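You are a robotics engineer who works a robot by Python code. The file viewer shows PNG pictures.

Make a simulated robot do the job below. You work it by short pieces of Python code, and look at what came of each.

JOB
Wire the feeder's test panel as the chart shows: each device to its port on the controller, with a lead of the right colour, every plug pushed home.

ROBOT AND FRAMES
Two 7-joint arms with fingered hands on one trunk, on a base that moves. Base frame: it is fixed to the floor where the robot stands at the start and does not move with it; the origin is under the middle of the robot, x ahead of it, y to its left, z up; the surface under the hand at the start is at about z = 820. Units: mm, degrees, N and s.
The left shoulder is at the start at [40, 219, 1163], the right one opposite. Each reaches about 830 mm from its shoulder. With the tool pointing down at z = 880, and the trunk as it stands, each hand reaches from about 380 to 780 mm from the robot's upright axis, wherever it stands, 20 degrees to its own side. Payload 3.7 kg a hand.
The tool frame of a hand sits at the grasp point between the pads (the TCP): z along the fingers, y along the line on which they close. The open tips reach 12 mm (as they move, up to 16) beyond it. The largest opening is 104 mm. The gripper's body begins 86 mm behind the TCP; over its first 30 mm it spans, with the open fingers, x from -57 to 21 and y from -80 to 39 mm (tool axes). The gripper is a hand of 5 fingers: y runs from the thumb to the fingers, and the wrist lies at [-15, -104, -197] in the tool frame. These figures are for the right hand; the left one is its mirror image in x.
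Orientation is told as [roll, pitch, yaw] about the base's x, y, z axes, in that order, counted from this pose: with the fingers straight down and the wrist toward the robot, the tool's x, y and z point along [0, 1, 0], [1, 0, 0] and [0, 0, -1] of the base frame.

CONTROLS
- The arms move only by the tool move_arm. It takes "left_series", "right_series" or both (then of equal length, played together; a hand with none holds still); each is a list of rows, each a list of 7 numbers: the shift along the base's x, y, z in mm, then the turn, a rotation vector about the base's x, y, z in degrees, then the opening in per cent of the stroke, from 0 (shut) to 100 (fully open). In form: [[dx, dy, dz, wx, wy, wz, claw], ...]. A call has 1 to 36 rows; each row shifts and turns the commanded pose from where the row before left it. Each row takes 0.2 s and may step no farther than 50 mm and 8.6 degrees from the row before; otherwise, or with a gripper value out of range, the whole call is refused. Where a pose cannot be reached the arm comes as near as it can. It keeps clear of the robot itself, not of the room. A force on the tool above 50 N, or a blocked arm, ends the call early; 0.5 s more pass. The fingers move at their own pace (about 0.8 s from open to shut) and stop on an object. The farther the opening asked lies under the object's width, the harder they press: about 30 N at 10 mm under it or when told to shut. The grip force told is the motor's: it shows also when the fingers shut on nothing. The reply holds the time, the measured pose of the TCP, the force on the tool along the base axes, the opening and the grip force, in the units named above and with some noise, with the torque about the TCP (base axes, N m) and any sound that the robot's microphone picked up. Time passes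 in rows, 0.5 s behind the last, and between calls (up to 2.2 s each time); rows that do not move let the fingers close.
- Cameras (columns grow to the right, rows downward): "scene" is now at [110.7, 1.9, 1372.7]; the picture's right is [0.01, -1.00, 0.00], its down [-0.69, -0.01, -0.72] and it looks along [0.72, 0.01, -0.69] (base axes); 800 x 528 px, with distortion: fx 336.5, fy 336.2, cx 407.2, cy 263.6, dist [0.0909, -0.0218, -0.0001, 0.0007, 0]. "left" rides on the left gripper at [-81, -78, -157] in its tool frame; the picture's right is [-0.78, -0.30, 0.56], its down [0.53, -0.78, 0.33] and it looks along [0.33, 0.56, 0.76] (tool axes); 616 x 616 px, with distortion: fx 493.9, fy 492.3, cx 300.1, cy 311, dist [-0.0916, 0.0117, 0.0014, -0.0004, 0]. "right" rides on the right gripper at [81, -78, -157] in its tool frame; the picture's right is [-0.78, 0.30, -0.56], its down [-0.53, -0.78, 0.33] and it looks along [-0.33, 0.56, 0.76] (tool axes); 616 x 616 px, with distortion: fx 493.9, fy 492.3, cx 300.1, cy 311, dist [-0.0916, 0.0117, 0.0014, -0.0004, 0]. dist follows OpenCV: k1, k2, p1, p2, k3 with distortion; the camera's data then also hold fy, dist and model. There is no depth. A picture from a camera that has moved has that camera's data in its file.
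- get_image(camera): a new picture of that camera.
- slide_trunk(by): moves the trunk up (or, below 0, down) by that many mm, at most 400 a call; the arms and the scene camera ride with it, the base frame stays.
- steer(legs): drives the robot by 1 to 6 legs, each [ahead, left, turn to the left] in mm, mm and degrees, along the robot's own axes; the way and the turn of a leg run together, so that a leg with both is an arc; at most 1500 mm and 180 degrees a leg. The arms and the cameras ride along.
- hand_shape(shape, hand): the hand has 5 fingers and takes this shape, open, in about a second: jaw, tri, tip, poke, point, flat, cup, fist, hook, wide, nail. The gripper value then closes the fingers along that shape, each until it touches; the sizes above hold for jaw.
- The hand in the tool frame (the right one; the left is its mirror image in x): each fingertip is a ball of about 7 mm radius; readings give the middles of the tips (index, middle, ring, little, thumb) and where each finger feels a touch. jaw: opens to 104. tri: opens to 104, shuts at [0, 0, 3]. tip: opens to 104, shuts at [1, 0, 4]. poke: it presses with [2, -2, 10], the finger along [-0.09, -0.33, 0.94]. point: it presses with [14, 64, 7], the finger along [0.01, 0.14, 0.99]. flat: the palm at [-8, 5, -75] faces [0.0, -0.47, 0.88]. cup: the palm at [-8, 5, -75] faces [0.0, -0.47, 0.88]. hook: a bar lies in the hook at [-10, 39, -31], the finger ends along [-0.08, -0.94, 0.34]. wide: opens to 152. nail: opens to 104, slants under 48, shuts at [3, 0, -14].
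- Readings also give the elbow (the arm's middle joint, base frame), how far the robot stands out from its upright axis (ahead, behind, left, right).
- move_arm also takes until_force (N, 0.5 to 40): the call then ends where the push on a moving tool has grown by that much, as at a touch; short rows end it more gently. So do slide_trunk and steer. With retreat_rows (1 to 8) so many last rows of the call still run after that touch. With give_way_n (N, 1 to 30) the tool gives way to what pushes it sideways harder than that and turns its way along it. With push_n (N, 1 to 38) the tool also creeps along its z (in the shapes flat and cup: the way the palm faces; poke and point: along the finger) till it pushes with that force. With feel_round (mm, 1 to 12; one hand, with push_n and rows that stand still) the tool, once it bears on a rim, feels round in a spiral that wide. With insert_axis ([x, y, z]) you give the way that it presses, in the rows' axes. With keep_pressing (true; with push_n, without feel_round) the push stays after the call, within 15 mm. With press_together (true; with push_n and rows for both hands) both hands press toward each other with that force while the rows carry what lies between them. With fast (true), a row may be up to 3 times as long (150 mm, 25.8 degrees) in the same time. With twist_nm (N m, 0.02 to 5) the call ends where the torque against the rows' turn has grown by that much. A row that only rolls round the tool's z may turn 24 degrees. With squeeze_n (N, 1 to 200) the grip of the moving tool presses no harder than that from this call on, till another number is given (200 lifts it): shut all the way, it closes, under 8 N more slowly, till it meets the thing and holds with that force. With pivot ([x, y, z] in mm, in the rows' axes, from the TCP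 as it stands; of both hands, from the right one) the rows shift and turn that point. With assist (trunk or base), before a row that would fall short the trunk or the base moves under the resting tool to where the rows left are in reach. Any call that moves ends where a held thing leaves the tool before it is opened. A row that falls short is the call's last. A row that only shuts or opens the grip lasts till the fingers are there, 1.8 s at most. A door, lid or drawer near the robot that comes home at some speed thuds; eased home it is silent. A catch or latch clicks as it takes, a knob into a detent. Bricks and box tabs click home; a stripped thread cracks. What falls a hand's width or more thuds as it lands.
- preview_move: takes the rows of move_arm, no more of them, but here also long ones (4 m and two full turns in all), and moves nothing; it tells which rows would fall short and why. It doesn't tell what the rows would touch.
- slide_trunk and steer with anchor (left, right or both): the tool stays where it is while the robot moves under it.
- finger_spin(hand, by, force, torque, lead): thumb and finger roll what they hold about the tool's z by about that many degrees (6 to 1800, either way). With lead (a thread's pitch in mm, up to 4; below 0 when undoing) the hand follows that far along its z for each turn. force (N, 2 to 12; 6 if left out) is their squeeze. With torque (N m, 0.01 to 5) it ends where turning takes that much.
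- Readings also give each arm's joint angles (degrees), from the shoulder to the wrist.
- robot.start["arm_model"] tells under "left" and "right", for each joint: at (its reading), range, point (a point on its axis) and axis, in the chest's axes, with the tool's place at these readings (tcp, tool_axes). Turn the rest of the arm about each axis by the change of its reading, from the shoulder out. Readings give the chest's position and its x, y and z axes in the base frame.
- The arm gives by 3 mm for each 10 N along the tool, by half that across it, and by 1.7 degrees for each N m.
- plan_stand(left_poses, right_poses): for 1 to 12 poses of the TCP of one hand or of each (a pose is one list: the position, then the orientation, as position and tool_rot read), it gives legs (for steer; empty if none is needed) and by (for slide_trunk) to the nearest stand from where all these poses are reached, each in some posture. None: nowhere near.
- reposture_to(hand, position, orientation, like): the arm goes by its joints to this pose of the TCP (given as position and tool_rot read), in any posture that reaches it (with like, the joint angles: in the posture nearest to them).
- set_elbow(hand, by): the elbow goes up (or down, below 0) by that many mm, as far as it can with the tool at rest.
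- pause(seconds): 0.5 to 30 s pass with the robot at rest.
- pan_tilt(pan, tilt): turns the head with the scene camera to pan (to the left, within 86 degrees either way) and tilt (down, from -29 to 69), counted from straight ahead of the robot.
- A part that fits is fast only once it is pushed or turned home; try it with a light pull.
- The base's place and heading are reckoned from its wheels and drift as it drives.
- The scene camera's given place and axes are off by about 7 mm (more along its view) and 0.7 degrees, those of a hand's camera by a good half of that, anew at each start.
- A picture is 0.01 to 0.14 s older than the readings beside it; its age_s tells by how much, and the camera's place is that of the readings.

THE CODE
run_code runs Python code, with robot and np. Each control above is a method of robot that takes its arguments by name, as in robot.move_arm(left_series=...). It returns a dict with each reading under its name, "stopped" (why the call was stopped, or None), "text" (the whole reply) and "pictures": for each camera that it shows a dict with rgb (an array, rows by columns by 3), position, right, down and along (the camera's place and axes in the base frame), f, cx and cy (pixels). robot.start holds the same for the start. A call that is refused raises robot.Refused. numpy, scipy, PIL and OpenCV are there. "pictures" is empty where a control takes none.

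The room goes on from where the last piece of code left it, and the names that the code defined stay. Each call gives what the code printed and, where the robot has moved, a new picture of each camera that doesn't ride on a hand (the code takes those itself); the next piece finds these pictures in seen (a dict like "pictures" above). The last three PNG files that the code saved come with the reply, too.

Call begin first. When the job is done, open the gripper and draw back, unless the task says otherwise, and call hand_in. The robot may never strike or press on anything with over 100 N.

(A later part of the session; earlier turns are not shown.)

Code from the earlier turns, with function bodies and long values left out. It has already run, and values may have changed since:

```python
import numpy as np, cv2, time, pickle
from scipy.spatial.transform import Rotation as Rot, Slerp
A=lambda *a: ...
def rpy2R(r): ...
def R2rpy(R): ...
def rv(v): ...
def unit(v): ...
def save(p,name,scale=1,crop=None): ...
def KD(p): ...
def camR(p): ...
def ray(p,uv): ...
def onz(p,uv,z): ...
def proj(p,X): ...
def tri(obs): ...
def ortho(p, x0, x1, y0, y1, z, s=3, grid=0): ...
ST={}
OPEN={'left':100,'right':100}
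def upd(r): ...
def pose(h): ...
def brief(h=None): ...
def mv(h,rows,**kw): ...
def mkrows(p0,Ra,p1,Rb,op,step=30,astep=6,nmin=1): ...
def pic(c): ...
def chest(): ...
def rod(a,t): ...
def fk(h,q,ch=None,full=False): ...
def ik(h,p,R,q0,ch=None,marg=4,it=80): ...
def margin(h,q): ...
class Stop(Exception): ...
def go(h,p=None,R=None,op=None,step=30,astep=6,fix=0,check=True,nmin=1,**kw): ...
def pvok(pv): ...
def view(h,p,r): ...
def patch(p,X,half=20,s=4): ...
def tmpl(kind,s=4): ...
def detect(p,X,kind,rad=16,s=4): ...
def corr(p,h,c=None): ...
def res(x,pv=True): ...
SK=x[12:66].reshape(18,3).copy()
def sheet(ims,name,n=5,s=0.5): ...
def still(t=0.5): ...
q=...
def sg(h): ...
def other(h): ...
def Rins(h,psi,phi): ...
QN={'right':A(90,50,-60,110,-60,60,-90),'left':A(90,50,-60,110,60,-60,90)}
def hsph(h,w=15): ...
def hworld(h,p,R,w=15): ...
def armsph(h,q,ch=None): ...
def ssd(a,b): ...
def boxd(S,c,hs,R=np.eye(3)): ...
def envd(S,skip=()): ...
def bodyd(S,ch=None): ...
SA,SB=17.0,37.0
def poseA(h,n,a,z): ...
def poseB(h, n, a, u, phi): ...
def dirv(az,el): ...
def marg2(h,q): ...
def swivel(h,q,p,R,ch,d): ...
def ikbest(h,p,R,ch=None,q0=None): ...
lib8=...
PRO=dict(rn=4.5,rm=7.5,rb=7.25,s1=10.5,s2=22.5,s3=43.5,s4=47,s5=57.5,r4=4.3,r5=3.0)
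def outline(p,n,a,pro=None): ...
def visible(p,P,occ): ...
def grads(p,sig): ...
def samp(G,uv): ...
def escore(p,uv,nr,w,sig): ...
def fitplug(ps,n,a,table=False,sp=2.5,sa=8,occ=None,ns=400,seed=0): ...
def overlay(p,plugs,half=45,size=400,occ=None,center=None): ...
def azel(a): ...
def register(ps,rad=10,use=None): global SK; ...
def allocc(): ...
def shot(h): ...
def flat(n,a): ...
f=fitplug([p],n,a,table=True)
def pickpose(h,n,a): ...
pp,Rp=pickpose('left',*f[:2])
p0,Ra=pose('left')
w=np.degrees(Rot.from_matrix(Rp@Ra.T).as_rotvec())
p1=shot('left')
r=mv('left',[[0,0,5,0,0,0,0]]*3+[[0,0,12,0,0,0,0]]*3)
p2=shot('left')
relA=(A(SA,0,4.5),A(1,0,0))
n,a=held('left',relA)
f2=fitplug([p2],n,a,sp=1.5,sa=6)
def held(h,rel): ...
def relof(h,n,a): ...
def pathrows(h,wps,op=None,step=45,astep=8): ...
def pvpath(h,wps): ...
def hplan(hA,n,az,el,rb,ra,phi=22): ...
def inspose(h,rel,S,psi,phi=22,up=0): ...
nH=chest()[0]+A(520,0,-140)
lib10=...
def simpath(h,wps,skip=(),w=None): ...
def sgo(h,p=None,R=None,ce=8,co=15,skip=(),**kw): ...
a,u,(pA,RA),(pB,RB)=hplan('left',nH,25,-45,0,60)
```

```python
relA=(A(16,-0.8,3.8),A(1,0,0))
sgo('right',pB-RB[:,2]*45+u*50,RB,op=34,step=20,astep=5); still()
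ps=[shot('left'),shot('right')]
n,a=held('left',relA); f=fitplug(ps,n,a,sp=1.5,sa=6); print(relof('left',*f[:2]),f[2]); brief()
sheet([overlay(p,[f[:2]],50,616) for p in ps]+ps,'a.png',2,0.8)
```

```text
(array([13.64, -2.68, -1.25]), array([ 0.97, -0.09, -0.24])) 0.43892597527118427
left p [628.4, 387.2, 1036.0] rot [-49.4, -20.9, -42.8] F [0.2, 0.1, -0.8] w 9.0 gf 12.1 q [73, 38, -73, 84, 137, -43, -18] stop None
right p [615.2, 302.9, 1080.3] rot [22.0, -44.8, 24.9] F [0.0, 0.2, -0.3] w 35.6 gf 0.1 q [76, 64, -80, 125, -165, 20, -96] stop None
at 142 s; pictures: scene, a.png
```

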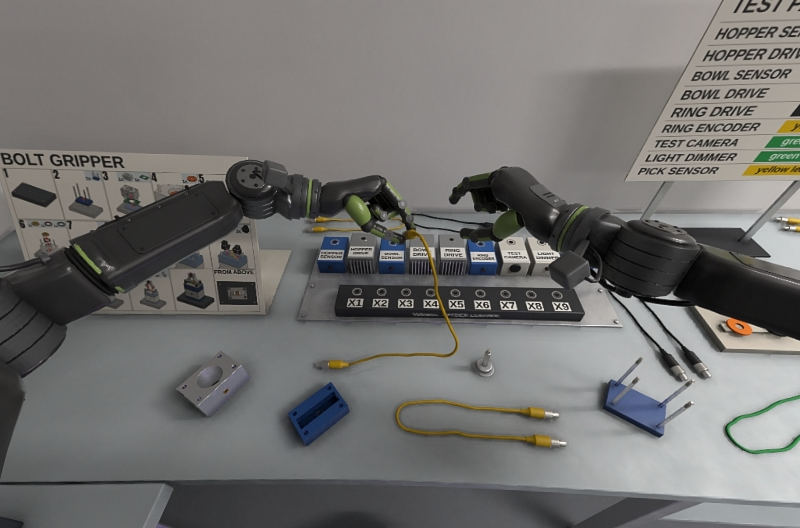

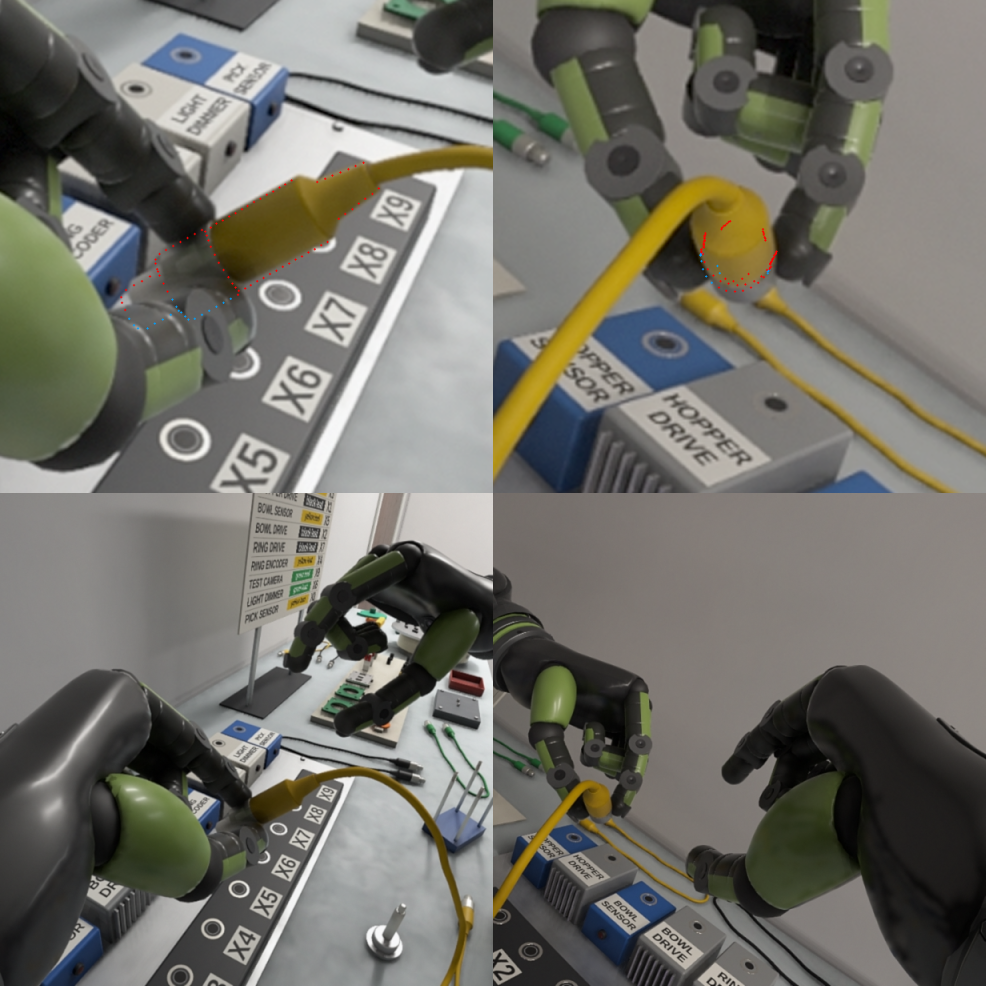

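```python
lib8=lib8.replace("""    ring(g['s1']+0.2,g['rm']-0.2,0.5)
""","""    ring(g['s1']+0.2,g['rm']-0.2,0.5)
    if al<-0.3*d: ring(g['s3'],g['rb']-0.2,1.0,far=True); ring(g['s3'],g['rb']-0.2,0.4)
    if al<-1.5*d: ring(g['s5'],g['r5'],0.7); ring(g['s5'],g['r5'],0.7,far=True)
    if al>0.3*d: ring(g['s1']+0.2,g['rm']-0.2,0.7,far=True)
""").replace("""    hid=max(0,-al/d*3)
    if 2+hid<g['s1']-1""","""    hid=max(0,-al/d*3)
    if 2+hid<g['s1']-1""").replace("ring(0.4,g['rn']-0.7,0.7,far=al>0)","if al>-1.5*d: ring(0.4,g['rn']-0.7,0.7,far=al>0)")
lib8=lib8.replace("def fitplug(ps,n,a,table=False,sp=2.5,sa=8,occ=None,ns=400,seed=0):","def fitplug(ps,n,a,table=False,sp=2.5,sa=8,occ=None,ns=400,seed=0,s0=30,ey=None,sig5=None):")
lib8=lib8.replace("mid=n-a*30\n    e1=unit(np.cross(a,[0,0,1])) if abs(a[2])<0.9 else unit(np.cross(a,[1,0,0])); e2=np.cross(a,e1)",
"mid=n-a*s0\n    e1=unit(np.cross(a,[0,0,1])) if abs(a[2])<0.9 else unit(np.cross(a,[1,0,0]))\n    if ey is not None: e1=unit(ey-a*(a@ey))\n    e2=np.cross(a,e1); G=A(sp,sp,sp,sa,sa) if sig5 is None else A(sig5)")
lib8=lib8.replace("aa=unit(a+np.radians(sa)*(x[3]*e1+x[4]*e2)); return mid+sp*(x[0]*a+x[1]*e1+x[2]*e2)+aa*30,aa","x=x*G; aa=unit(a+np.radians(1)*(x[3]*e1+x[4]*e2)); return mid+(x[0]*a+x[1]*e1+x[2]*e2)+aa*s0,aa")
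lib8=lib8.replace("+0.5*(x@x)","+1.0*(x@x)")
open('lib8.py','w').write(lib8); exec(lib8); PRO['rb']=7.1
def pinch(h):
    t=ST.get(h+'_touch')
    if t and t[0] and t[4]: return (A(t[0])+A(t[4]))/2
    f=A(ST[h+'_fingertips']); return (f[0]+f[4])/2
def fitheld(h,ps,arel,s0,sig5=(2,0.6,0.7,2.5,8)):
    p,R=pose(h); c=p+R@pinch(h); a=R@unit(arel)
    n,a,sc=fitplug(ps,c+a*s0,a,s0=s0,ey=R[:,1],sig5=sig5)
    return n,a,sc
print(ST['left_touch'])
ims=[]
for sel in (ps[:1],ps):
    f=fitheld('left',sel,A(1,0,0),17); print(relof('left',*f[:2]),f[2]); ims+=[overlay(p,[f[:2]],40,500) for p in ps]
sheet(ims,'a.png',2,1)
```

```text
[[-0.7, 5.9, 4.0], None, None, None, [-2.0, -8.2, 2.9]]
(array([12.46, -0.26,  1.48]), array([ 0.99,  0.01, -0.1 ])) 0.4777354805497057
(array([12.93, -0.37,  1.67]), array([ 0.99,  0.01, -0.11])) 0.47313704164753567
at 142 s; pictures: a.png
```

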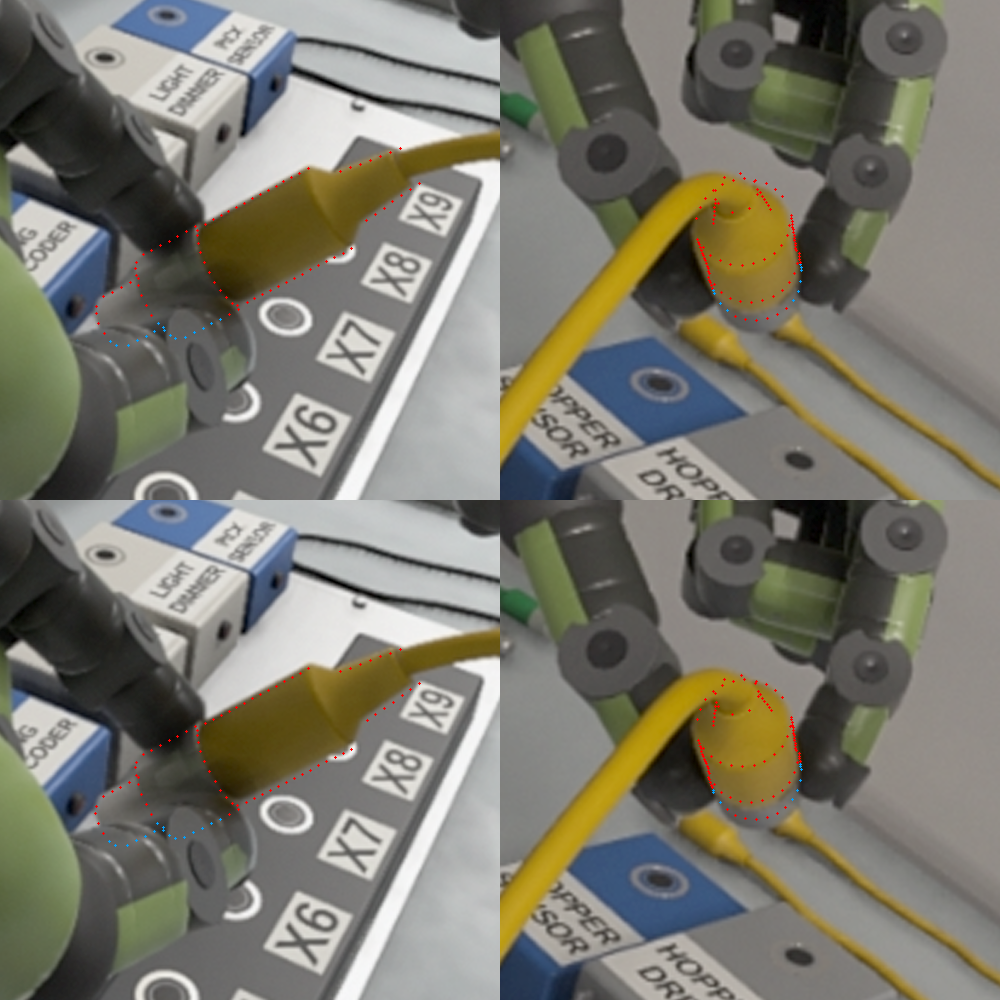

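```python
relA=relof('left',*f[:2]); n,a=held('left',relA)
SB=36
pB,RB=poseB('right',n,a,u,22)
print(simpath('right',[(pB+u*25-RB[:,2]*10,RB),(pB,RB)],w=30))
go('right',pB+u*25-RB[:,2]*10,RB,op=30,step=10)
go('right',pB,RB,step=4,until_force=3); still(); brief(); print(pB, ST.get('right_touch'),ST.get('left_touch'))
ps=[shot('left'),shot('right')]
f=fitheld('left',ps[:1],relA[1],15); print(relof('left',*f[:2]),relof('right',*f[:2]),f[2])
sheet([overlay(p,[f[:2]],60,600) for p in ps],'a.png',2,1)
```

```text
((np.float64(130.82637174802923), 'posts'), (np.float64(42.73844728219572), 'posts'), np.float64(10.10196366705064))
left p [628.5, 387.7, 1036.0] rot [-49.5, -20.9, -42.8] F [0.0, -0.4, -1.3] w 9.1 gf 11.8 q [73, 38, -73, 84, 137, -43, -17] stop None
right p [610.4, 373.7, 1052.5] rot [24.8, -50.7, 25.0] F [0.4, 0.6, -0.6] w 31.2 gf 0.1 q [38, 41, -44, 124, -156, 28, -131] stop None
[ 609.73  374.44 1050.51] None [[-1.7, 6.0, 4.5], None, None, None, [-1.2, -8.3, 2.2]]
(array([13.53, -0.14, -0.29]), array([ 0.97,  0.06, -0.23])) (array([-12.54,   0.14,  39.6 ]), array([-0.36,  0.13,  0.92])) 0.5059837054287141
at 148 s; pictures: scene, a.png
```

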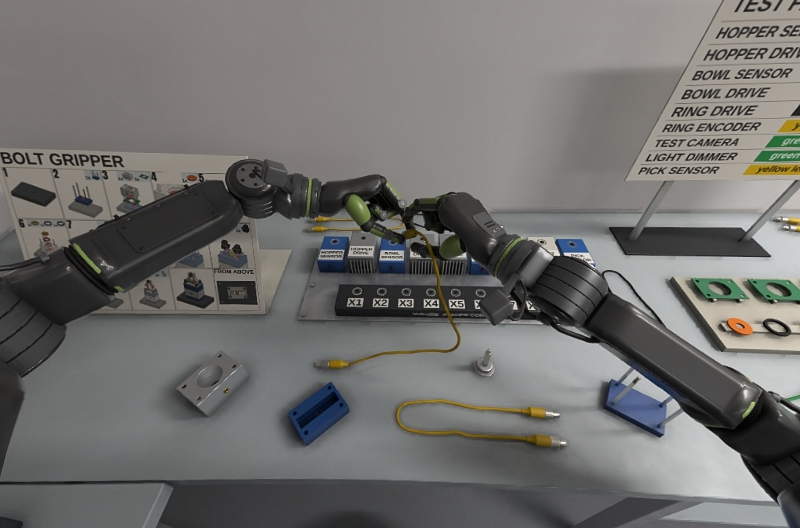

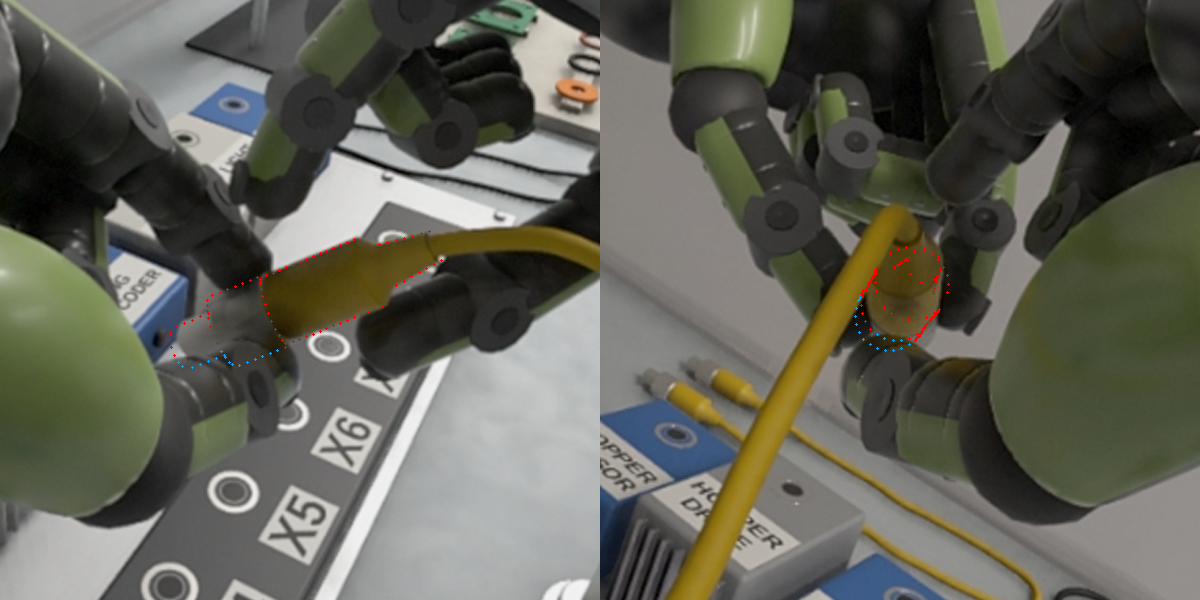

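```python
print(ST['right_elbow'],envd(armsph('right',ST['right_joint angles'])))
mv('left',[[0,0,0,0,0,0,0]],squeeze_n=22)
ps=[shot('left'),shot('right')]
f=fitheld('left',ps[:1],relof('left',*f[:2])[1],15); print(relof('left',*f[:2]),relof('right',*f[:2]),f[2],ST['left_grip_width'])
pB,RB=pose('right'); c=f[0]-f[1]*36; 
go('right',c-RB[:,2]*3.5,RB,step=3); brief('right')
r=mv('right',[[0,0,0,0,0,0,0]]*2,squeeze_n=28); brief(); print(ST['right_fingertips'],ST.get('right_touch'),ST.get('left_touch'))
ps=[shot('left'),shot('right')]
f=fitheld('left',ps[:1],relof('left',*f[:2])[1],15); print(relof('left',*f[:2]),relof('right',*f[:2]),f[2])
sheet([overlay(p,[f[:2]],50,500) for p in ps],'a.png',2,1)
```

```text
[321.0, -26.0, 976.3] (np.float64(39.747037281515404), 'posts')
(array([15.01,  0.19,  1.92]), array([ 1.  ,  0.03, -0.09])) (array([-15.9 ,  -2.78,  37.87]), array([-0.41, -0.01,  0.91])) 0.4775234886174892 6.8
right p [609.8, 373.9, 1048.7] rot [24.8, -50.7, 25.0] F [0.1, 0.7, -0.4] w 31.2 gf 0.1 q [36, 39, -42, 123, -154, 28, -135] stop None
left p [627.1, 385.0, 1036.9] rot [-49.5, -20.9, -42.8] F [-0.8, -1.8, 1.1] w 5.5 gf 21.7 q [73, 38, -73, 85, 137, -43, -17] stop None
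right p [610.4, 373.7, 1048.4] rot [24.8, -50.7, 25.0] F [0.4, 1.0, -0.3] w 9.6 gf 13.0 q [36, 39, -42, 124, -154, 28, -135] stop None
[[2.0, 10.4, 4.1], [-9.2, -3.1, -57.9], [-25.3, -5.9, -65.1], [-36.9, -5.8, -70.3], [0.5, -12.0, 3.2]] [[0.1, 6.3, 3.5], None, None, None, [-1.6, -7.2, 2.1]] [[-0.6, 7.5, 4.0], None, None, None, [-0.6, -7.4, 2.6]]
(array([13.8 ,  0.14,  2.64]), array([ 1.  ,  0.03, -0.07])) (array([-13.67,   0.07,  33.54]), array([-0.42, -0.03,  0.91])) 0.42890386696132693
at 154 s; pictures: scene, a.png
```

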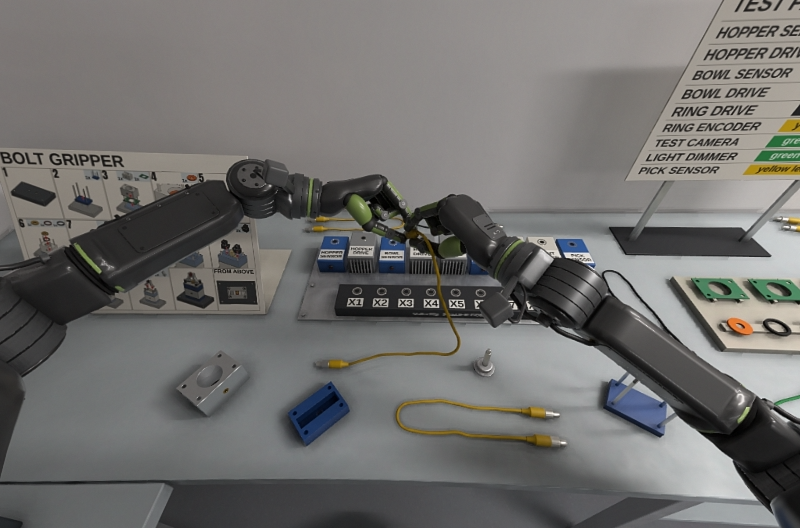

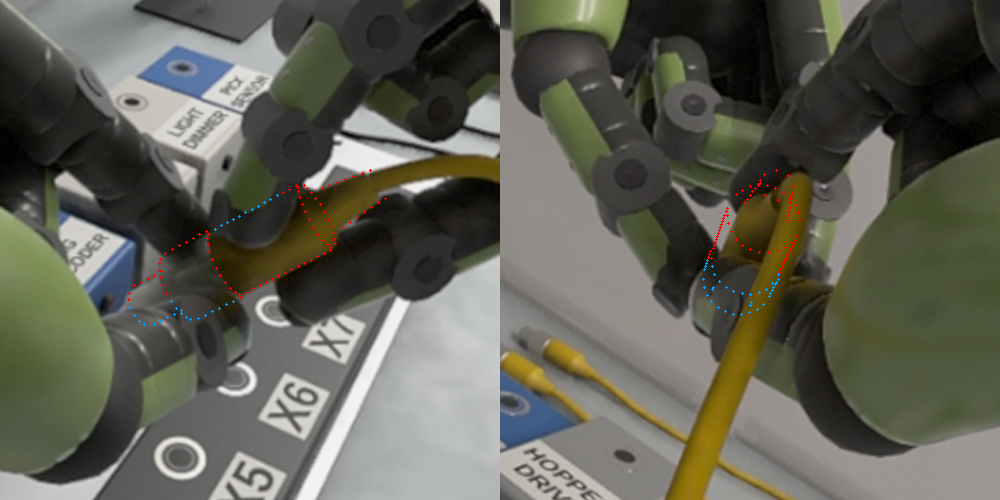

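```python
still(1); brief('right')
r=mv('left',[[0,0,0,0,0,0,26]]); brief()
pA,RA=pose('left')
go('left',pA-RA[:,2]*45,step=8); still(); brief(); print(ST['right_fingertips'],ST.get('right_touch'))
ps=[shot('left'),shot('right')]
f=fitheld('right',ps,A(-.4,0,.92),34,sig5=(3,1.2,1.2,5,8)); print(relof('right',*f[:2]),f[2])
sheet([overlay(p,[f[:2]],50,500) for p in ps],'a.png',2,1)
```

```text
right p [610.4, 373.8, 1048.5] rot [24.8, -50.7, 25.0] F [0.6, 2.2, 0.5] w 9.6 gf 12.6 q [36, 39, -42, 124, -154, 28, -135] stop None
left p [627.4, 386.0, 1037.1] rot [-49.5, -20.8, -42.9] F [0.2, -0.5, 0.3] w 27.2 gf 0.0 q [73, 38, -73, 84, 137, -43, -17] stop None
right p [609.7, 373.6, 1047.8] rot [24.8, -50.7, 25.0] F [0.3, 0.1, -0.4] w 9.7 gf 12.0 q [36, 40, -42, 124, -154, 28, -135] stop None
left p [641.9, 418.1, 1062.9] rot [-49.1, -20.5, -42.9] F [-0.2, -0.3, 0.4] w 27.1 gf 0.1 q [75, 40, -71, 80, 138, -49, -17] stop None
right p [609.7, 373.7, 1047.7] rot [24.8, -50.7, 25.0] F [-0.2, -0.1, -0.6] w 10.0 gf 12.6 q [36, 40, -42, 124, -154, 28, -135] stop None
[[2.0, 10.4, 4.1], [-9.2, -3.1, -57.9], [-24.5, -3.5, -65.2], [-37.7, -6.1, -71.5], [2.7, -11.7, 3.0]] [[0.8, 6.8, 3.4], None, None, None, [0.0, -7.0, 1.9]]
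(array([-13.69,   1.93,  34.79]), array([-0.34, -0.  ,  0.94])) 0.4784820819132495
at 159 s; pictures: scene, a.png
```

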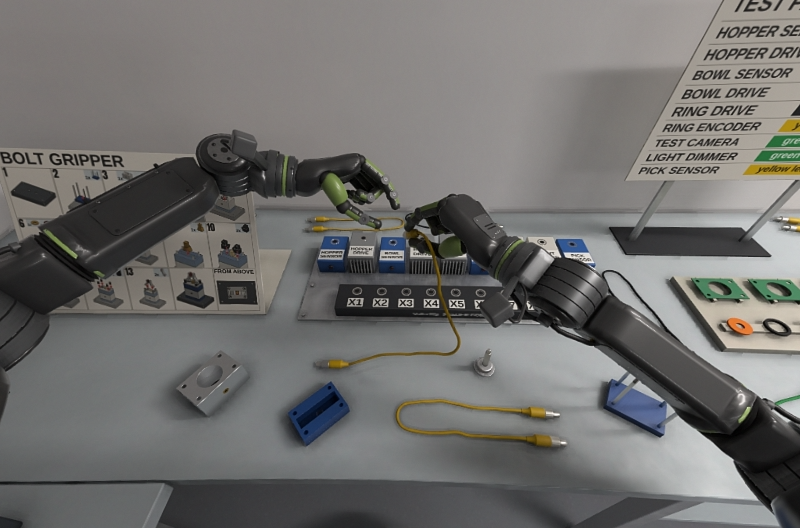

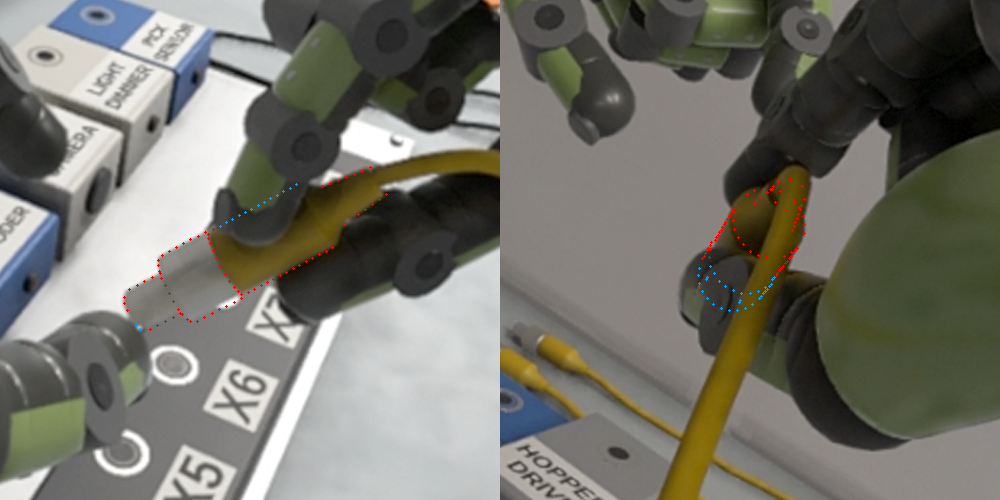

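```python
lib11=r'''
def pinch(h):
    t=ST.get(h+'_touch')
    if t and t[0] and t[4] and ST[h+'_gripper_force']>2: return (A(t[0])+A(t[4]))/2
    f=A(ST[h+'_fingertips']); return (f[0]+f[4])/2
def fitheld(h,ps,arel,s0,sig5=(2,0.6,0.7,2.5,8)):
    p,R=pose(h); c=p+R@pinch(h); a=R@unit(arel)
    return fitplug(ps,c+a*s0,a,s0=s0,ey=R[:,1],sig5=sig5)
def camtool(h):
    s=sg(h); return A(81*s,-78,-157),A([[-.78,.30*s,-.56*s],[-.53*s,-.78,.33],[-.33*s,.56,.76]]).T
def lookpos(h,X,R,dist,du=0.2,dv=0.1):
    c,C=camtool(h); d=R@C@unit([-du*sg(h),dv,1]); return A(X)-d*dist-R@c
def upd(r):
    for k in('left_touch','right_touch','left_mean force','right_mean force'): ST.pop(k,None)
    for k,v in r.items():
        if k!='pictures': ST[k]=v
    if 'sound' in r['text'].lower() or 'click' in r['text'].lower(): print('SOUND:',[l for l in r['text'].split('\n') if 'sound' in l.lower() or 'click' in l.lower()])
    return r
'''
open('lib11.py','w').write(lib11); exec(lib11)
r=mv('right',[[0,0,0,0,0,0,0]]*3,squeeze_n=22); brief('right'); print(ST['right_fingertips'],ST.get('right_touch'))
relB=relof('right',*f[:2])
pA,RA=pose('left'); print(azel(RA@camtool('left')[1][:,2]))
go('left',pA+A(0,40,0))
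p,R=inspose('right',relB,SK[11],0,up=70); print(p,R2rpy(R),simpath('right',[(p,R)]))
sgo('right',p,R,step=15,astep=4); brief('right'); print(ST['right_elbow'])
q=lookpos('left',SK[11]+A(0,0,40),RA,250); print(q,simpath('left',[(q,RA)]))
```

```text
right p [609.7, 373.7, 1047.7] rot [24.8, -50.7, 25.0] F [0.9, -0.3, 0.1] w 10.6 gf 10.0 q [36, 40, -42, 124, -154, 28, -135] stop None
[[2.0, 10.4, 4.1], [-9.2, -3.1, -57.9], [-24.5, -3.5, -65.2], [-37.7, -6.1, -71.5], [3.1, -11.6, 3.0]] [[-0.6, 6.9, 3.1], None, None, None, [1.3, -6.8, 1.7]]
[-67.4 -30.2]
[656.78 385.73 962.11] [20.16 -0.06  0.  ] ((np.float64(95.86719138361707), 'ctrl'), (np.float64(-5.453338946955199), 'posts'), np.float64(56.36929566616794))
Traceback (most recent call last):
  File "code34", line 27, in <module>
    sgo('right',p,R,step=15,astep=4); brief('right'); print(ST['right_elbow'])
    ~~~^^^^^^^^^^^^^^^^^^^^^^^^^^^^^
Stop: clearance hand 96 ctrl, arm -5 posts, other 56
at 161 s; pictures: scene
```

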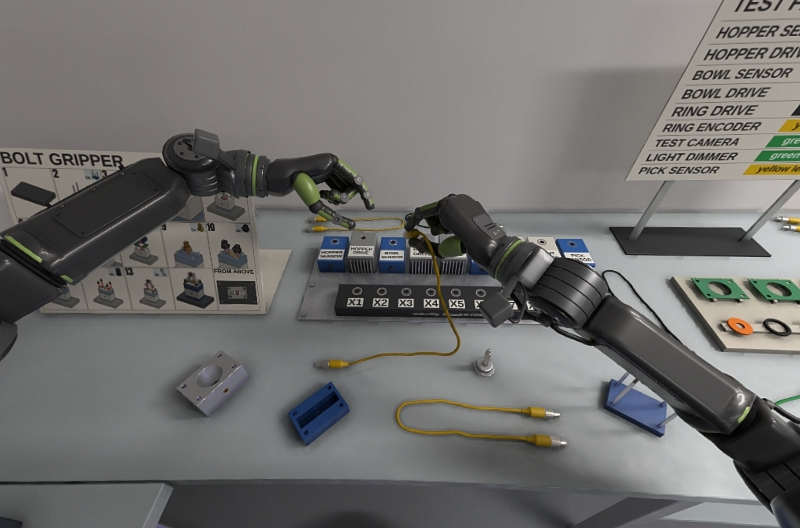

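```python
r=mv('right',[[0,0,0,0,0,0,0]],squeeze_n=30)
p0,Ra=pose('right'); Rm=Rot.from_rotvec(Rot.from_matrix(R@Ra.T).as_rotvec()*0.6).as_matrix()@Ra
print(simpath('right',[(p0+A(15,0,10),Rm)]))
r=upd(robot.set_elbow(hand='right',by=120)); brief('right'); print(ST['right_elbow'],r['text'][:150])
print(simpath('right',[(p0+A(15,0,10),Rm)]))
sgo('right',p0+A(15,0,10),Rm,step=15,astep=4); brief('right'); print(ST['right_elbow'])
print(simpath('right',[(p,R)]))
```

```text
((np.float64(158.76482507847942), 'posts'), (np.float64(11.767695203708996), 'posts'), np.float64(52.228187667416265))
right p [610.6, 373.5, 1048.3] rot [24.8, -50.7, 25.0] F [0.2, -0.1, 0.7] w 9.3 gf 13.5 q [42, 44, -50, 124, -164, 26, -121] stop None
[326.9, -40.6, 992.5] time: 162.1
left_position: [641.8, 457.5, 1062.0]
left_tool_rot: [-49.1, -20.5, -42.9]
left_wrist_force: [0.3, -0.7, -0.9]
left_torque: [0.01, 0.04, 0
((np.float64(158.92440423314474), 'posts'), (np.float64(38.40838002636312), 'posts'), np.float64(51.97959542398161))
Traceback (most recent call last):
  File "code35", line 7, in <module>
    sgo('right',p0+A(15,0,10),Rm,step=15,astep=4); brief('right'); print(ST['right_elbow'])
    ~~~^^^^^^^^^^^^^^^^^^^^^^^^^^^^^^^^^^^^^^^^^^
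Stop: stopped in row 9 (right hand): the held thing left the tool; the commanded pose is now the measured one
at 165 s; pictures: scene
```

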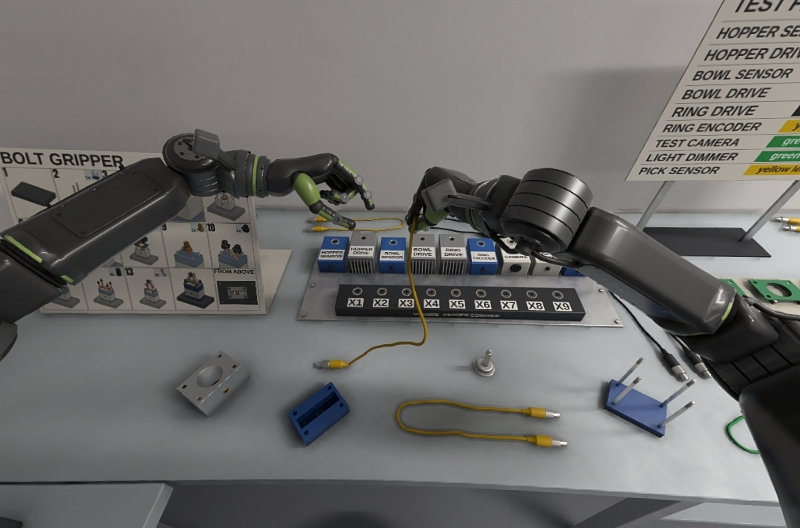

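```python
brief('right'); print(ST['right_fingertips'],ST.get('right_touch'))
still(); brief('right'); print(ST['right_fingertips'],ST.get('right_touch'))
ps=[shot('left'),shot('right')]
sheet([overlay(p,[held('right',relB)],70,600) for p in ps],'a.png',2,1)
```

```text
right p [624.2, 372.8, 1057.7] rot [24.7, -20.7, 9.9] F [0.6, 0.1, 0.0] w 0.1 gf 0.1 q [62, 34, -52, 121, -142, 71, -114] stop stopped in row 9 (right hand): the held thing left the tool; the commanded pose is now the measured one
[[0.8, 7.1, 5.0], [-8.7, -3.6, -47.8], [-24.6, -7.2, -55.4], [-35.7, -8.2, -61.8], [-0.8, -7.6, 2.9]] None
right p [624.3, 373.1, 1057.6] rot [24.7, -20.7, 9.9] F [0.0, -0.6, -0.2] w 0.1 gf 30.3 q [62, 34, -52, 121, -142, 71, -114] stop None
[[4.0, -7.8, -1.2], [-9.7, 0.6, -53.6], [-25.2, -4.3, -65.5], [-36.7, -6.6, -71.0], [-7.1, 6.2, -0.7]] None
at 167 s; pictures: scene, a.png
```

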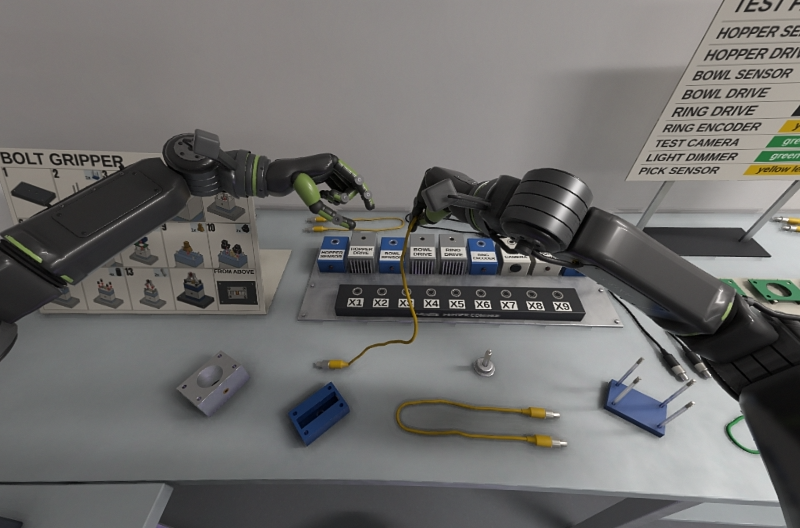

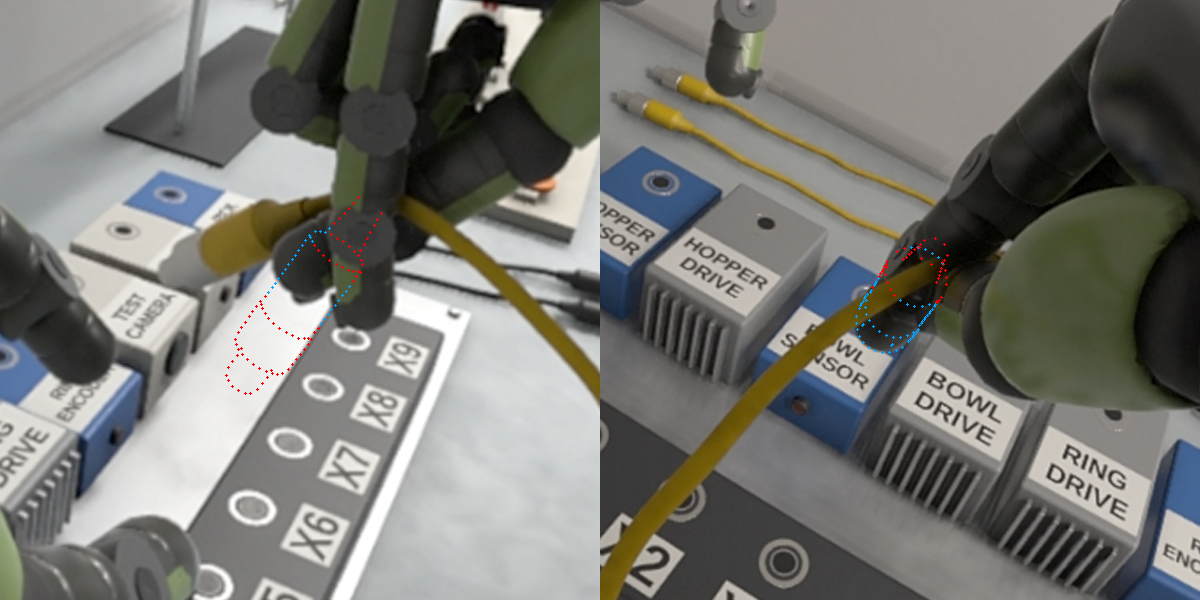

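```python
go('left',[600,560,1080])
R=rpy2R([15,0,10])
print(simpath('right',[([590,390,1000],R)]))
sgo('right',[590,390,1000],R,step=10,astep=3); brief('right'); print(ST['right_elbow'])
print(simpath('right',[([545,400,900],R),([545,400,850],R)]))
sgo('right',[545,400,900],R,step=10,astep=3); brief('right'); print(ST['right_elbow'])
sheet([shot('left'),shot('right')],'a.png',2,0.8)
```

```text
((np.float64(134.91709487095926), 'ctrl'), (np.float64(58.82492211000266), 'posts'), np.float64(143.1833602371364))
right p [589.3, 389.7, 1001.3] rot [14.9, -0.1, 10.1] F [1.0, 0.1, -0.2] w 0.1 gf 30.2 q [68, 25, -59, 114, -132, 89, -112] stop None
[430.9, 49.4, 1057.9]
((np.float64(18.63629669484385), 'table'), (np.float64(2.136417230525737), 'posts'), np.float64(142.54466909772376))
Traceback (most recent call last):
  File "code37", line 7, in <module>
    sgo('right',[545,400,900],R,step=10,astep=3); brief('right'); print(ST['right_elbow'])
    ~~~^^^^^^^^^^^^^^^^^^^^^^^^^^^^^^^^^^^^^^^^^
Stop: clearance hand 69 table, arm 16 posts, other 143
at 171 s; pictures: scene
```

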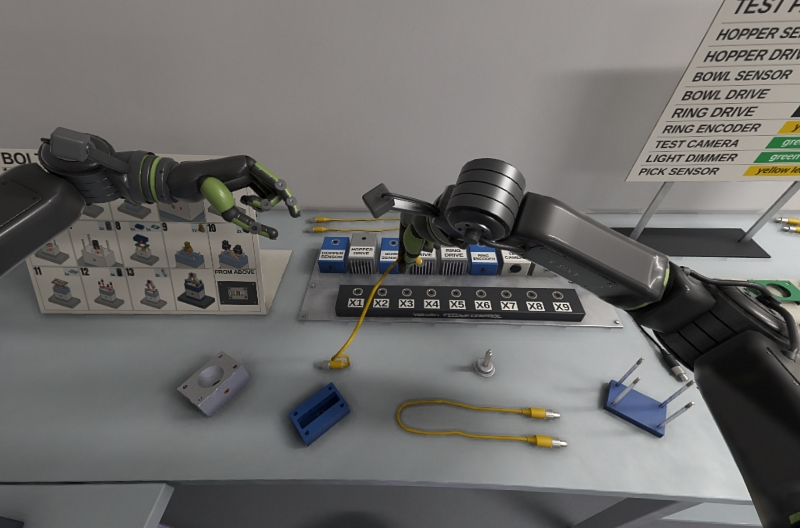

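```python
lib12=r'''
def elbow_up(h,by=150):
    z0=ST[h+'_elbow'][2]; upd(robot.set_elbow(hand=h,by=by)); return ST[h+'_elbow'][2]-z0
def armclear(h,skip=()): return envd(armsph(h,ST[h+'_joint angles']),skip)
def sgo(h,p=None,R=None,ce=8,co=15,ca=28,skip=(),**kw):
    p0,Ra=pose(h); p=p0 if p is None else A(p); R=Ra if R is None else R
    me,ma,mo=simpath(h,[(p,R)],skip)
    if me[0]<ce or mo<co: raise Stop('clearance hand %.0f %s, arm %.0f %s, other %.0f'%(*me,*ma,mo))
    pv=pvpath(h,[(p,R)])
    if pv!='ok': raise Stop('preview '+pv)
    w=Rot.from_matrix(R@Ra.T).as_rotvec(); L=np.linalg.norm(p-p0)+np.linalg.norm(w)*200
    n=1 if ma[0]>90 else int(np.ceil(L/70))
    for i in range(1,n+1):
        pi=p0+(p-p0)*i/n; Ri=Rot.from_rotvec(w*i/n).as_matrix()@Ra
        if n>1 or ma[0]<ca+15:
            m=simpath(h,[(pi,Ri)],skip)[1]
            if m[0]<ca+20 and m[1] not in('card','chart','wall'):
                elbow_up(h,80); m=simpath(h,[(pi,Ri)],skip)[1]
            if m[0]<ca and m[0]<armclear(h,skip)[0]-3: raise Stop('arm clearance %.0f %s'%m)
        r=go(h,pi,Ri,check=n>1,**kw)
        if r['stopped']: return r
    return r
'''
open('lib12.py','w').write(lib12); exec(lib12)
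print(elbow_up('right',150)); brief('right')
sgo('right',[545,400,900],R,step=10,astep=3); brief('right'); print(ST['right_elbow'],armclear('right'))
sheet([shot('left'),shot('right')],'a.png',2,0.8)
```

```text
152.19999999999982
right p [590.3, 391.1, 1001.6] rot [14.9, -0.2, 10.1] F [-0.6, 0.6, 0.1] w 0.1 gf 30.1 q [100, 31, -96, 114, -117, 64, -94] stop None
right p [544.9, 397.6, 897.9] rot [15.0, 0.2, 10.0] F [0.7, 0.5, 0.1] w 0.1 gf 29.8 q [88, 30, -103, 121, -138, 64, -80] stop None
[442.1, 26.9, 1146.7] (np.float64(156.47400105411566), 'posts')
at 177 s; pictures: scene, a.png
```

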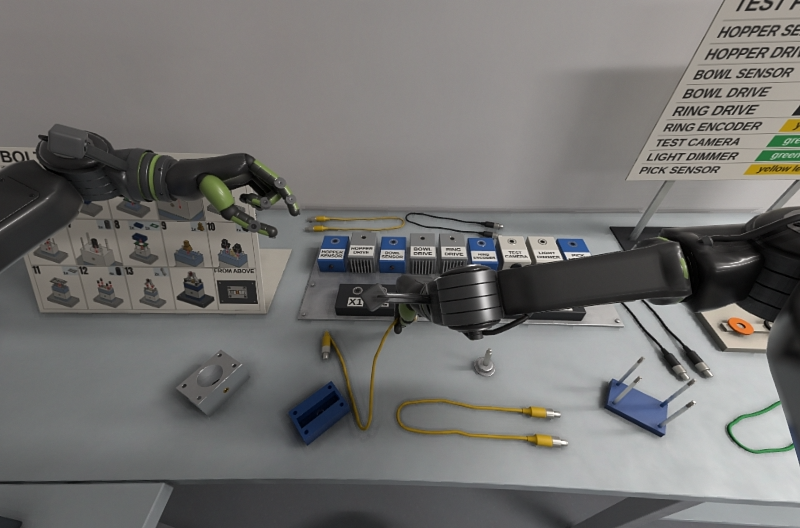

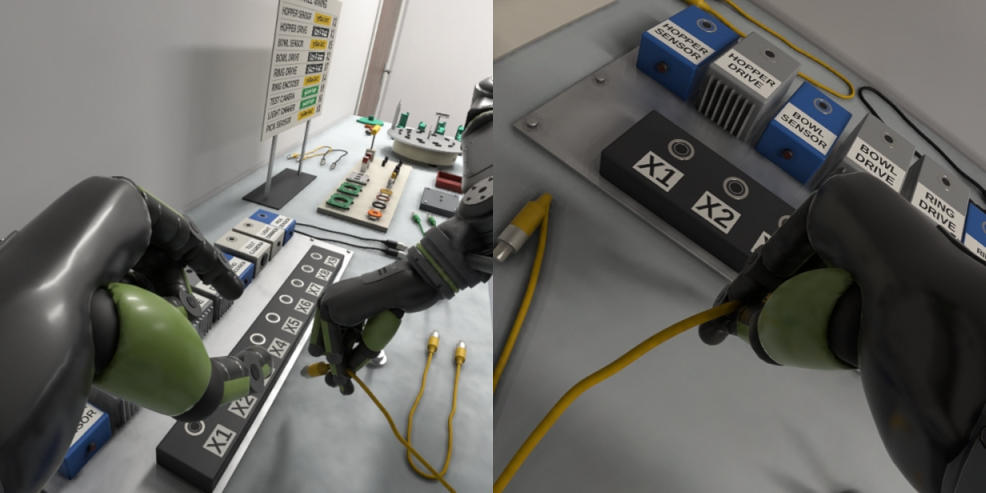

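```python
sgo('right',[535,400,842],R,step=5,astep=3,until_force=4,skip=('table',)); brief('right')
mv('right',[[0,0,0,0,0,0,45]]*2)
s1=shot('left')
go('right',[535,385,900],step=8)
s2=shot('right')
sgo('right',[540,260,1000],step=25)
sheet([s1,s2],'a.png',2,0.8)
p=pic('scene'); save(ortho(p,370,700,250,680,822,2.5,50),'b.png')
```

```text
right p [534.9, 399.1, 842.3] rot [15.3, -0.2, 10.1] F [0.0, -0.1, 0.2] w 0.1 gf 30.2 q [80, 29, -107, 118, -149, 62, -77] stop None
at 185 s; pictures: scene, a.png, b.png
```

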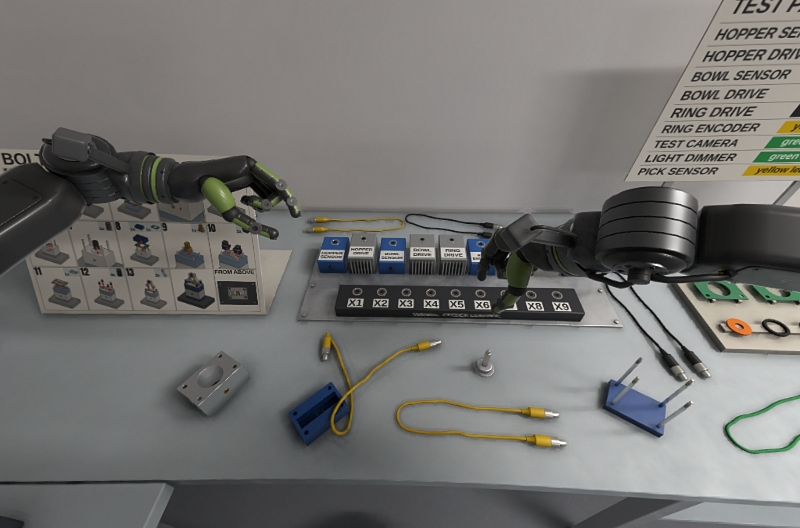

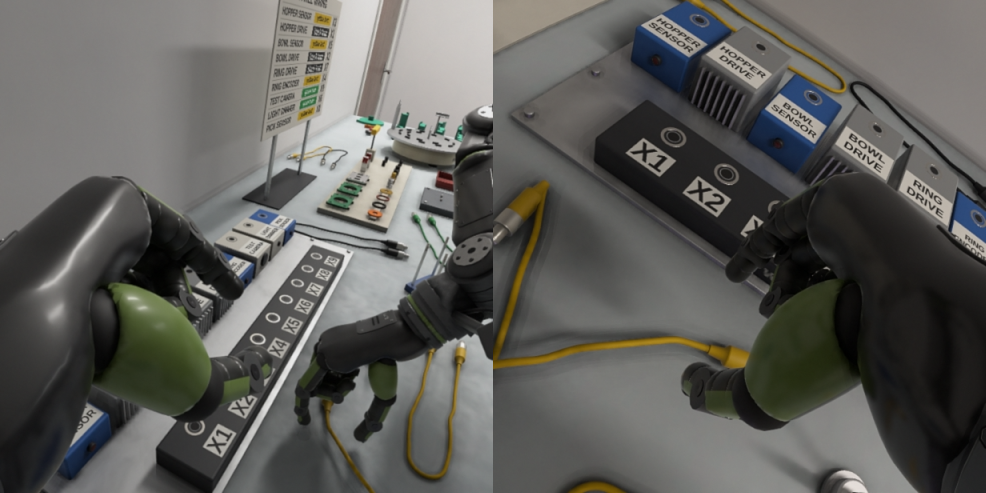

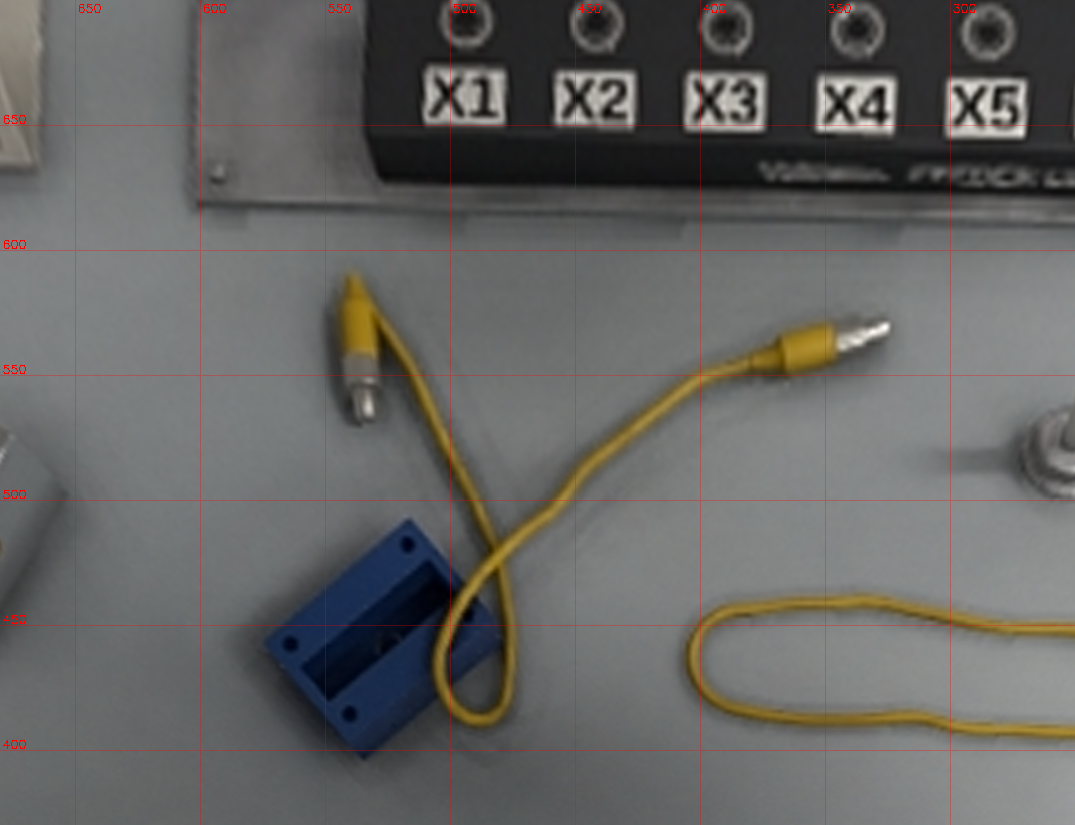

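```python
QF={'right':A(90,50,-60,110,90,-50,0),'left':A(90,50,-60,110,-90,50,0)}
def ikb(h,p,R,br,ch=None):
    q0=QN[h] if br>0 else QF[h]
    q,e=ik(h,p,R,q0,ch,it=50)
    if e>1: return q,-e
    sc=lambda q: min(margin(h,q),q[5]*sg(h)*br,envd(armsph(h,q,ch))[0]/2.5,bodyd(armsph(h,q,ch)[:7],ch))
    best=(sc(q),q)
    for d in (12,-12):
        qq=q
        for i in range(8):
            qq,e=swivel(h,qq,p,R,ch,d)
            if e>1: break
            s=sc(qq)
            if s>best[0]: best=(s,qq)
            elif s<best[0]-10: break
    return best[1],best[0]
ch=chest()
print('insert, flipped')
for psi in [45,70,90,120]:
    o=[]
    for k in [0,2,4,6,9,11,14,16]:
        q,m=ikb('right',SK[k]+A(0,0,28),Rins('right',psi,10),-1,ch); o.append(round(m))
    print(psi,o,q.round())
out=[]
for P in [(500,0,-110),(560,0,-110)]:
  n=ch[0]+A(P)
  for az in [-25,0,25,50]:
    for el in [-35,-55]:
      a=dirv(az,el); u0=unit(np.cross(a,[0,0,1]))
      for rb in [30,60,90]:
        u=rv(-a*rb)@u0
        pB,RB=poseB('right',n,a,u,10)
        rB=[ikb('right',pB,RB,br,ch) for br in(1,-1)]; i=int(rB[1][1]>rB[0][1]); qB,mB=rB[i]
        if mB<12: continue
        for ra in [0,30,60]:
          zA=rv(a*ra)@u0
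          pA,RA=poseA('left',n,a,zA); qA,mA=ikb('left',pA,RA,1,ch)
          if mA<12: continue
          sA=np.vstack([hworld('left',pA,RA)[3:6],hworld('left',pA,RA)[9:],armsph('left',qA)]); sB=np.vstack([hworld('right',pB,RB),armsph('right',qB)])
          out.append((min(mA,mB),P,az,el,rb,ra,'br',1-2*i,round(ssd(sA,sB)),qA.round().astype(int).tolist(),qB.round().astype(int).tolist()))
out.sort(key=lambda o:-o[0]); print(len(out))
for o in out[:22]: print(round(o[0]),*o[1:])
```

```text
insert, flipped
45 [-52, -70, 23, -2, 33, 46, 47, 49] [ 79.  56. -90.  82. 110. -49. -27.]
70 [-80, -45, -32, -40, 28, 44, 45, 44] [ 74.  47. -79.  65. 117. -71. -57.]
90 [-104, -74, -59, -63, 16, 35, 39, 32] [ 84.  38. -97.  50. 132. -81. -82.]
120 [-143, -110, -90, -91, -32, -45, 19, 13] [  87.   19. -119.   23.  145. -102. -116.]
82
45 (560, 0, -110) 25 -35 90 60 br -1 30 [70, 30, -58, 77, 118, -53, -14] [81, 36, -66, 98, 97, -55, -73]
43 (500, 0, -110) 25 -55 90 60 br -1 30 [58, 32, -47, 86, 117, -56, 3] [93, 32, -74, 94, 111, -67, -62]
41 (560, 0, -110) 50 -35 90 60 br -1 30 [61, 34, -51, 100, 68, -42, 37] [82, 30, -64, 77, 122, -74, -112]
38 (560, 0, -110) 50 -55 30 60 br -1 25 [56, 34, -47, 95, 84, -38, 36] [76, 34, -59, 85, 113, -54, -47]
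38 (560, 0, -110) 50 -55 60 60 br -1 29 [56, 34, -47, 95, 84, -38, 36] [86, 26, -68, 68, 125, -73, -79]
37 (560, 0, -110) 25 -35 60 60 br -1 29 [70, 30, -58, 77, 118, -53, -14] [68, 41, -59, 107, 84, -38, -45]
37 (500, 0, -110) 25 -55 60 60 br -1 29 [58, 32, -47, 86, 117, -56, 3] [95, 42, -83, 107, 102, -42, -30]
36 (560, 0, -110) 50 -35 60 60 br -1 29 [61, 34, -51, 100, 68, -42, 37] [73, 35, -59, 82, 128, -59, -94]
34 (500, 0, -110) 50 -55 30 60 br -1 25 [53, 41, -49, 110, 74, -35, 51] [74, 42, -61, 101, 109, -48, -37]
34 (500, 0, -110) 50 -55 60 60 br -1 29 [53, 41, -49, 110, 74, -35, 51] [79, 32, -60, 88, 118, -71, -67]
34 (500, 0, -110) 50 -55 90 60 br -1 30 [53, 41, -49, 110, 74, -35, 51] [95, 27, -78, 77, 129, -81, -95]
31 (560, 0, -110) 25 -55 30 60 br -1 25 [70, 28, -60, 67, 132, -57, -10] [74, 38, -62, 106, 68, -45, 6]
31 (560, 0, -110) 25 -55 60 60 br -1 29 [70, 28, -60, 67, 132, -57, -10] [83, 34, -66, 92, 99, -54, -40]
31 (560, 0, -110) 25 -55 90 60 br -1 30 [70, 28, -60, 67, 132, -57, -10] [98, 26, -82, 77, 119, -66, -75]
31 (560, 0, -110) 50 -35 60 30 br -1 25 [63, 42, -77, 113, -26, -32, 129] [73, 35, -59, 82, 128, -59, -94]
31 (560, 0, -110) 50 -35 90 30 br -1 29 [63, 42, -77, 113, -26, -32, 129] [82, 30, -64, 77, 122, -74, -112]
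31 (500, 0, -110) 25 -35 90 60 br -1 30 [64, 36, -53, 95, 109, -50, -2] [81, 42, -67, 113, 92, -53, -61]
31 (560, 0, -110) 50 -55 30 30 br -1 24 [55, 40, -66, 112, -17, -31, 134] [76, 34, -59, 85, 113, -54, -47]
31 (560, 0, -110) 50 -55 60 30 br -1 25 [55, 40, -66, 112, -17, -31, 134] [86, 26, -68, 68, 125, -73, -79]
30 (500, 0, -110) 0 -55 90 30 br -1 29 [48, 30, -41, 84, 133, -52, -17] [105, 33, -89, 105, 94, -53, -22]
29 (500, 0, -110) 50 -35 30 60 br -1 25 [68, 44, -65, 115, 59, -36, 58] [60, 48, -57, 108, 125, -30, -67]
29 (500, 0, -110) 50 -35 60 60 br -1 29 [68, 44, -65, 115, 59, -36, 58] [70, 43, -59, 99, 126, -52, -87]
at 185 s; pictures: none, as the robot has not moved
```

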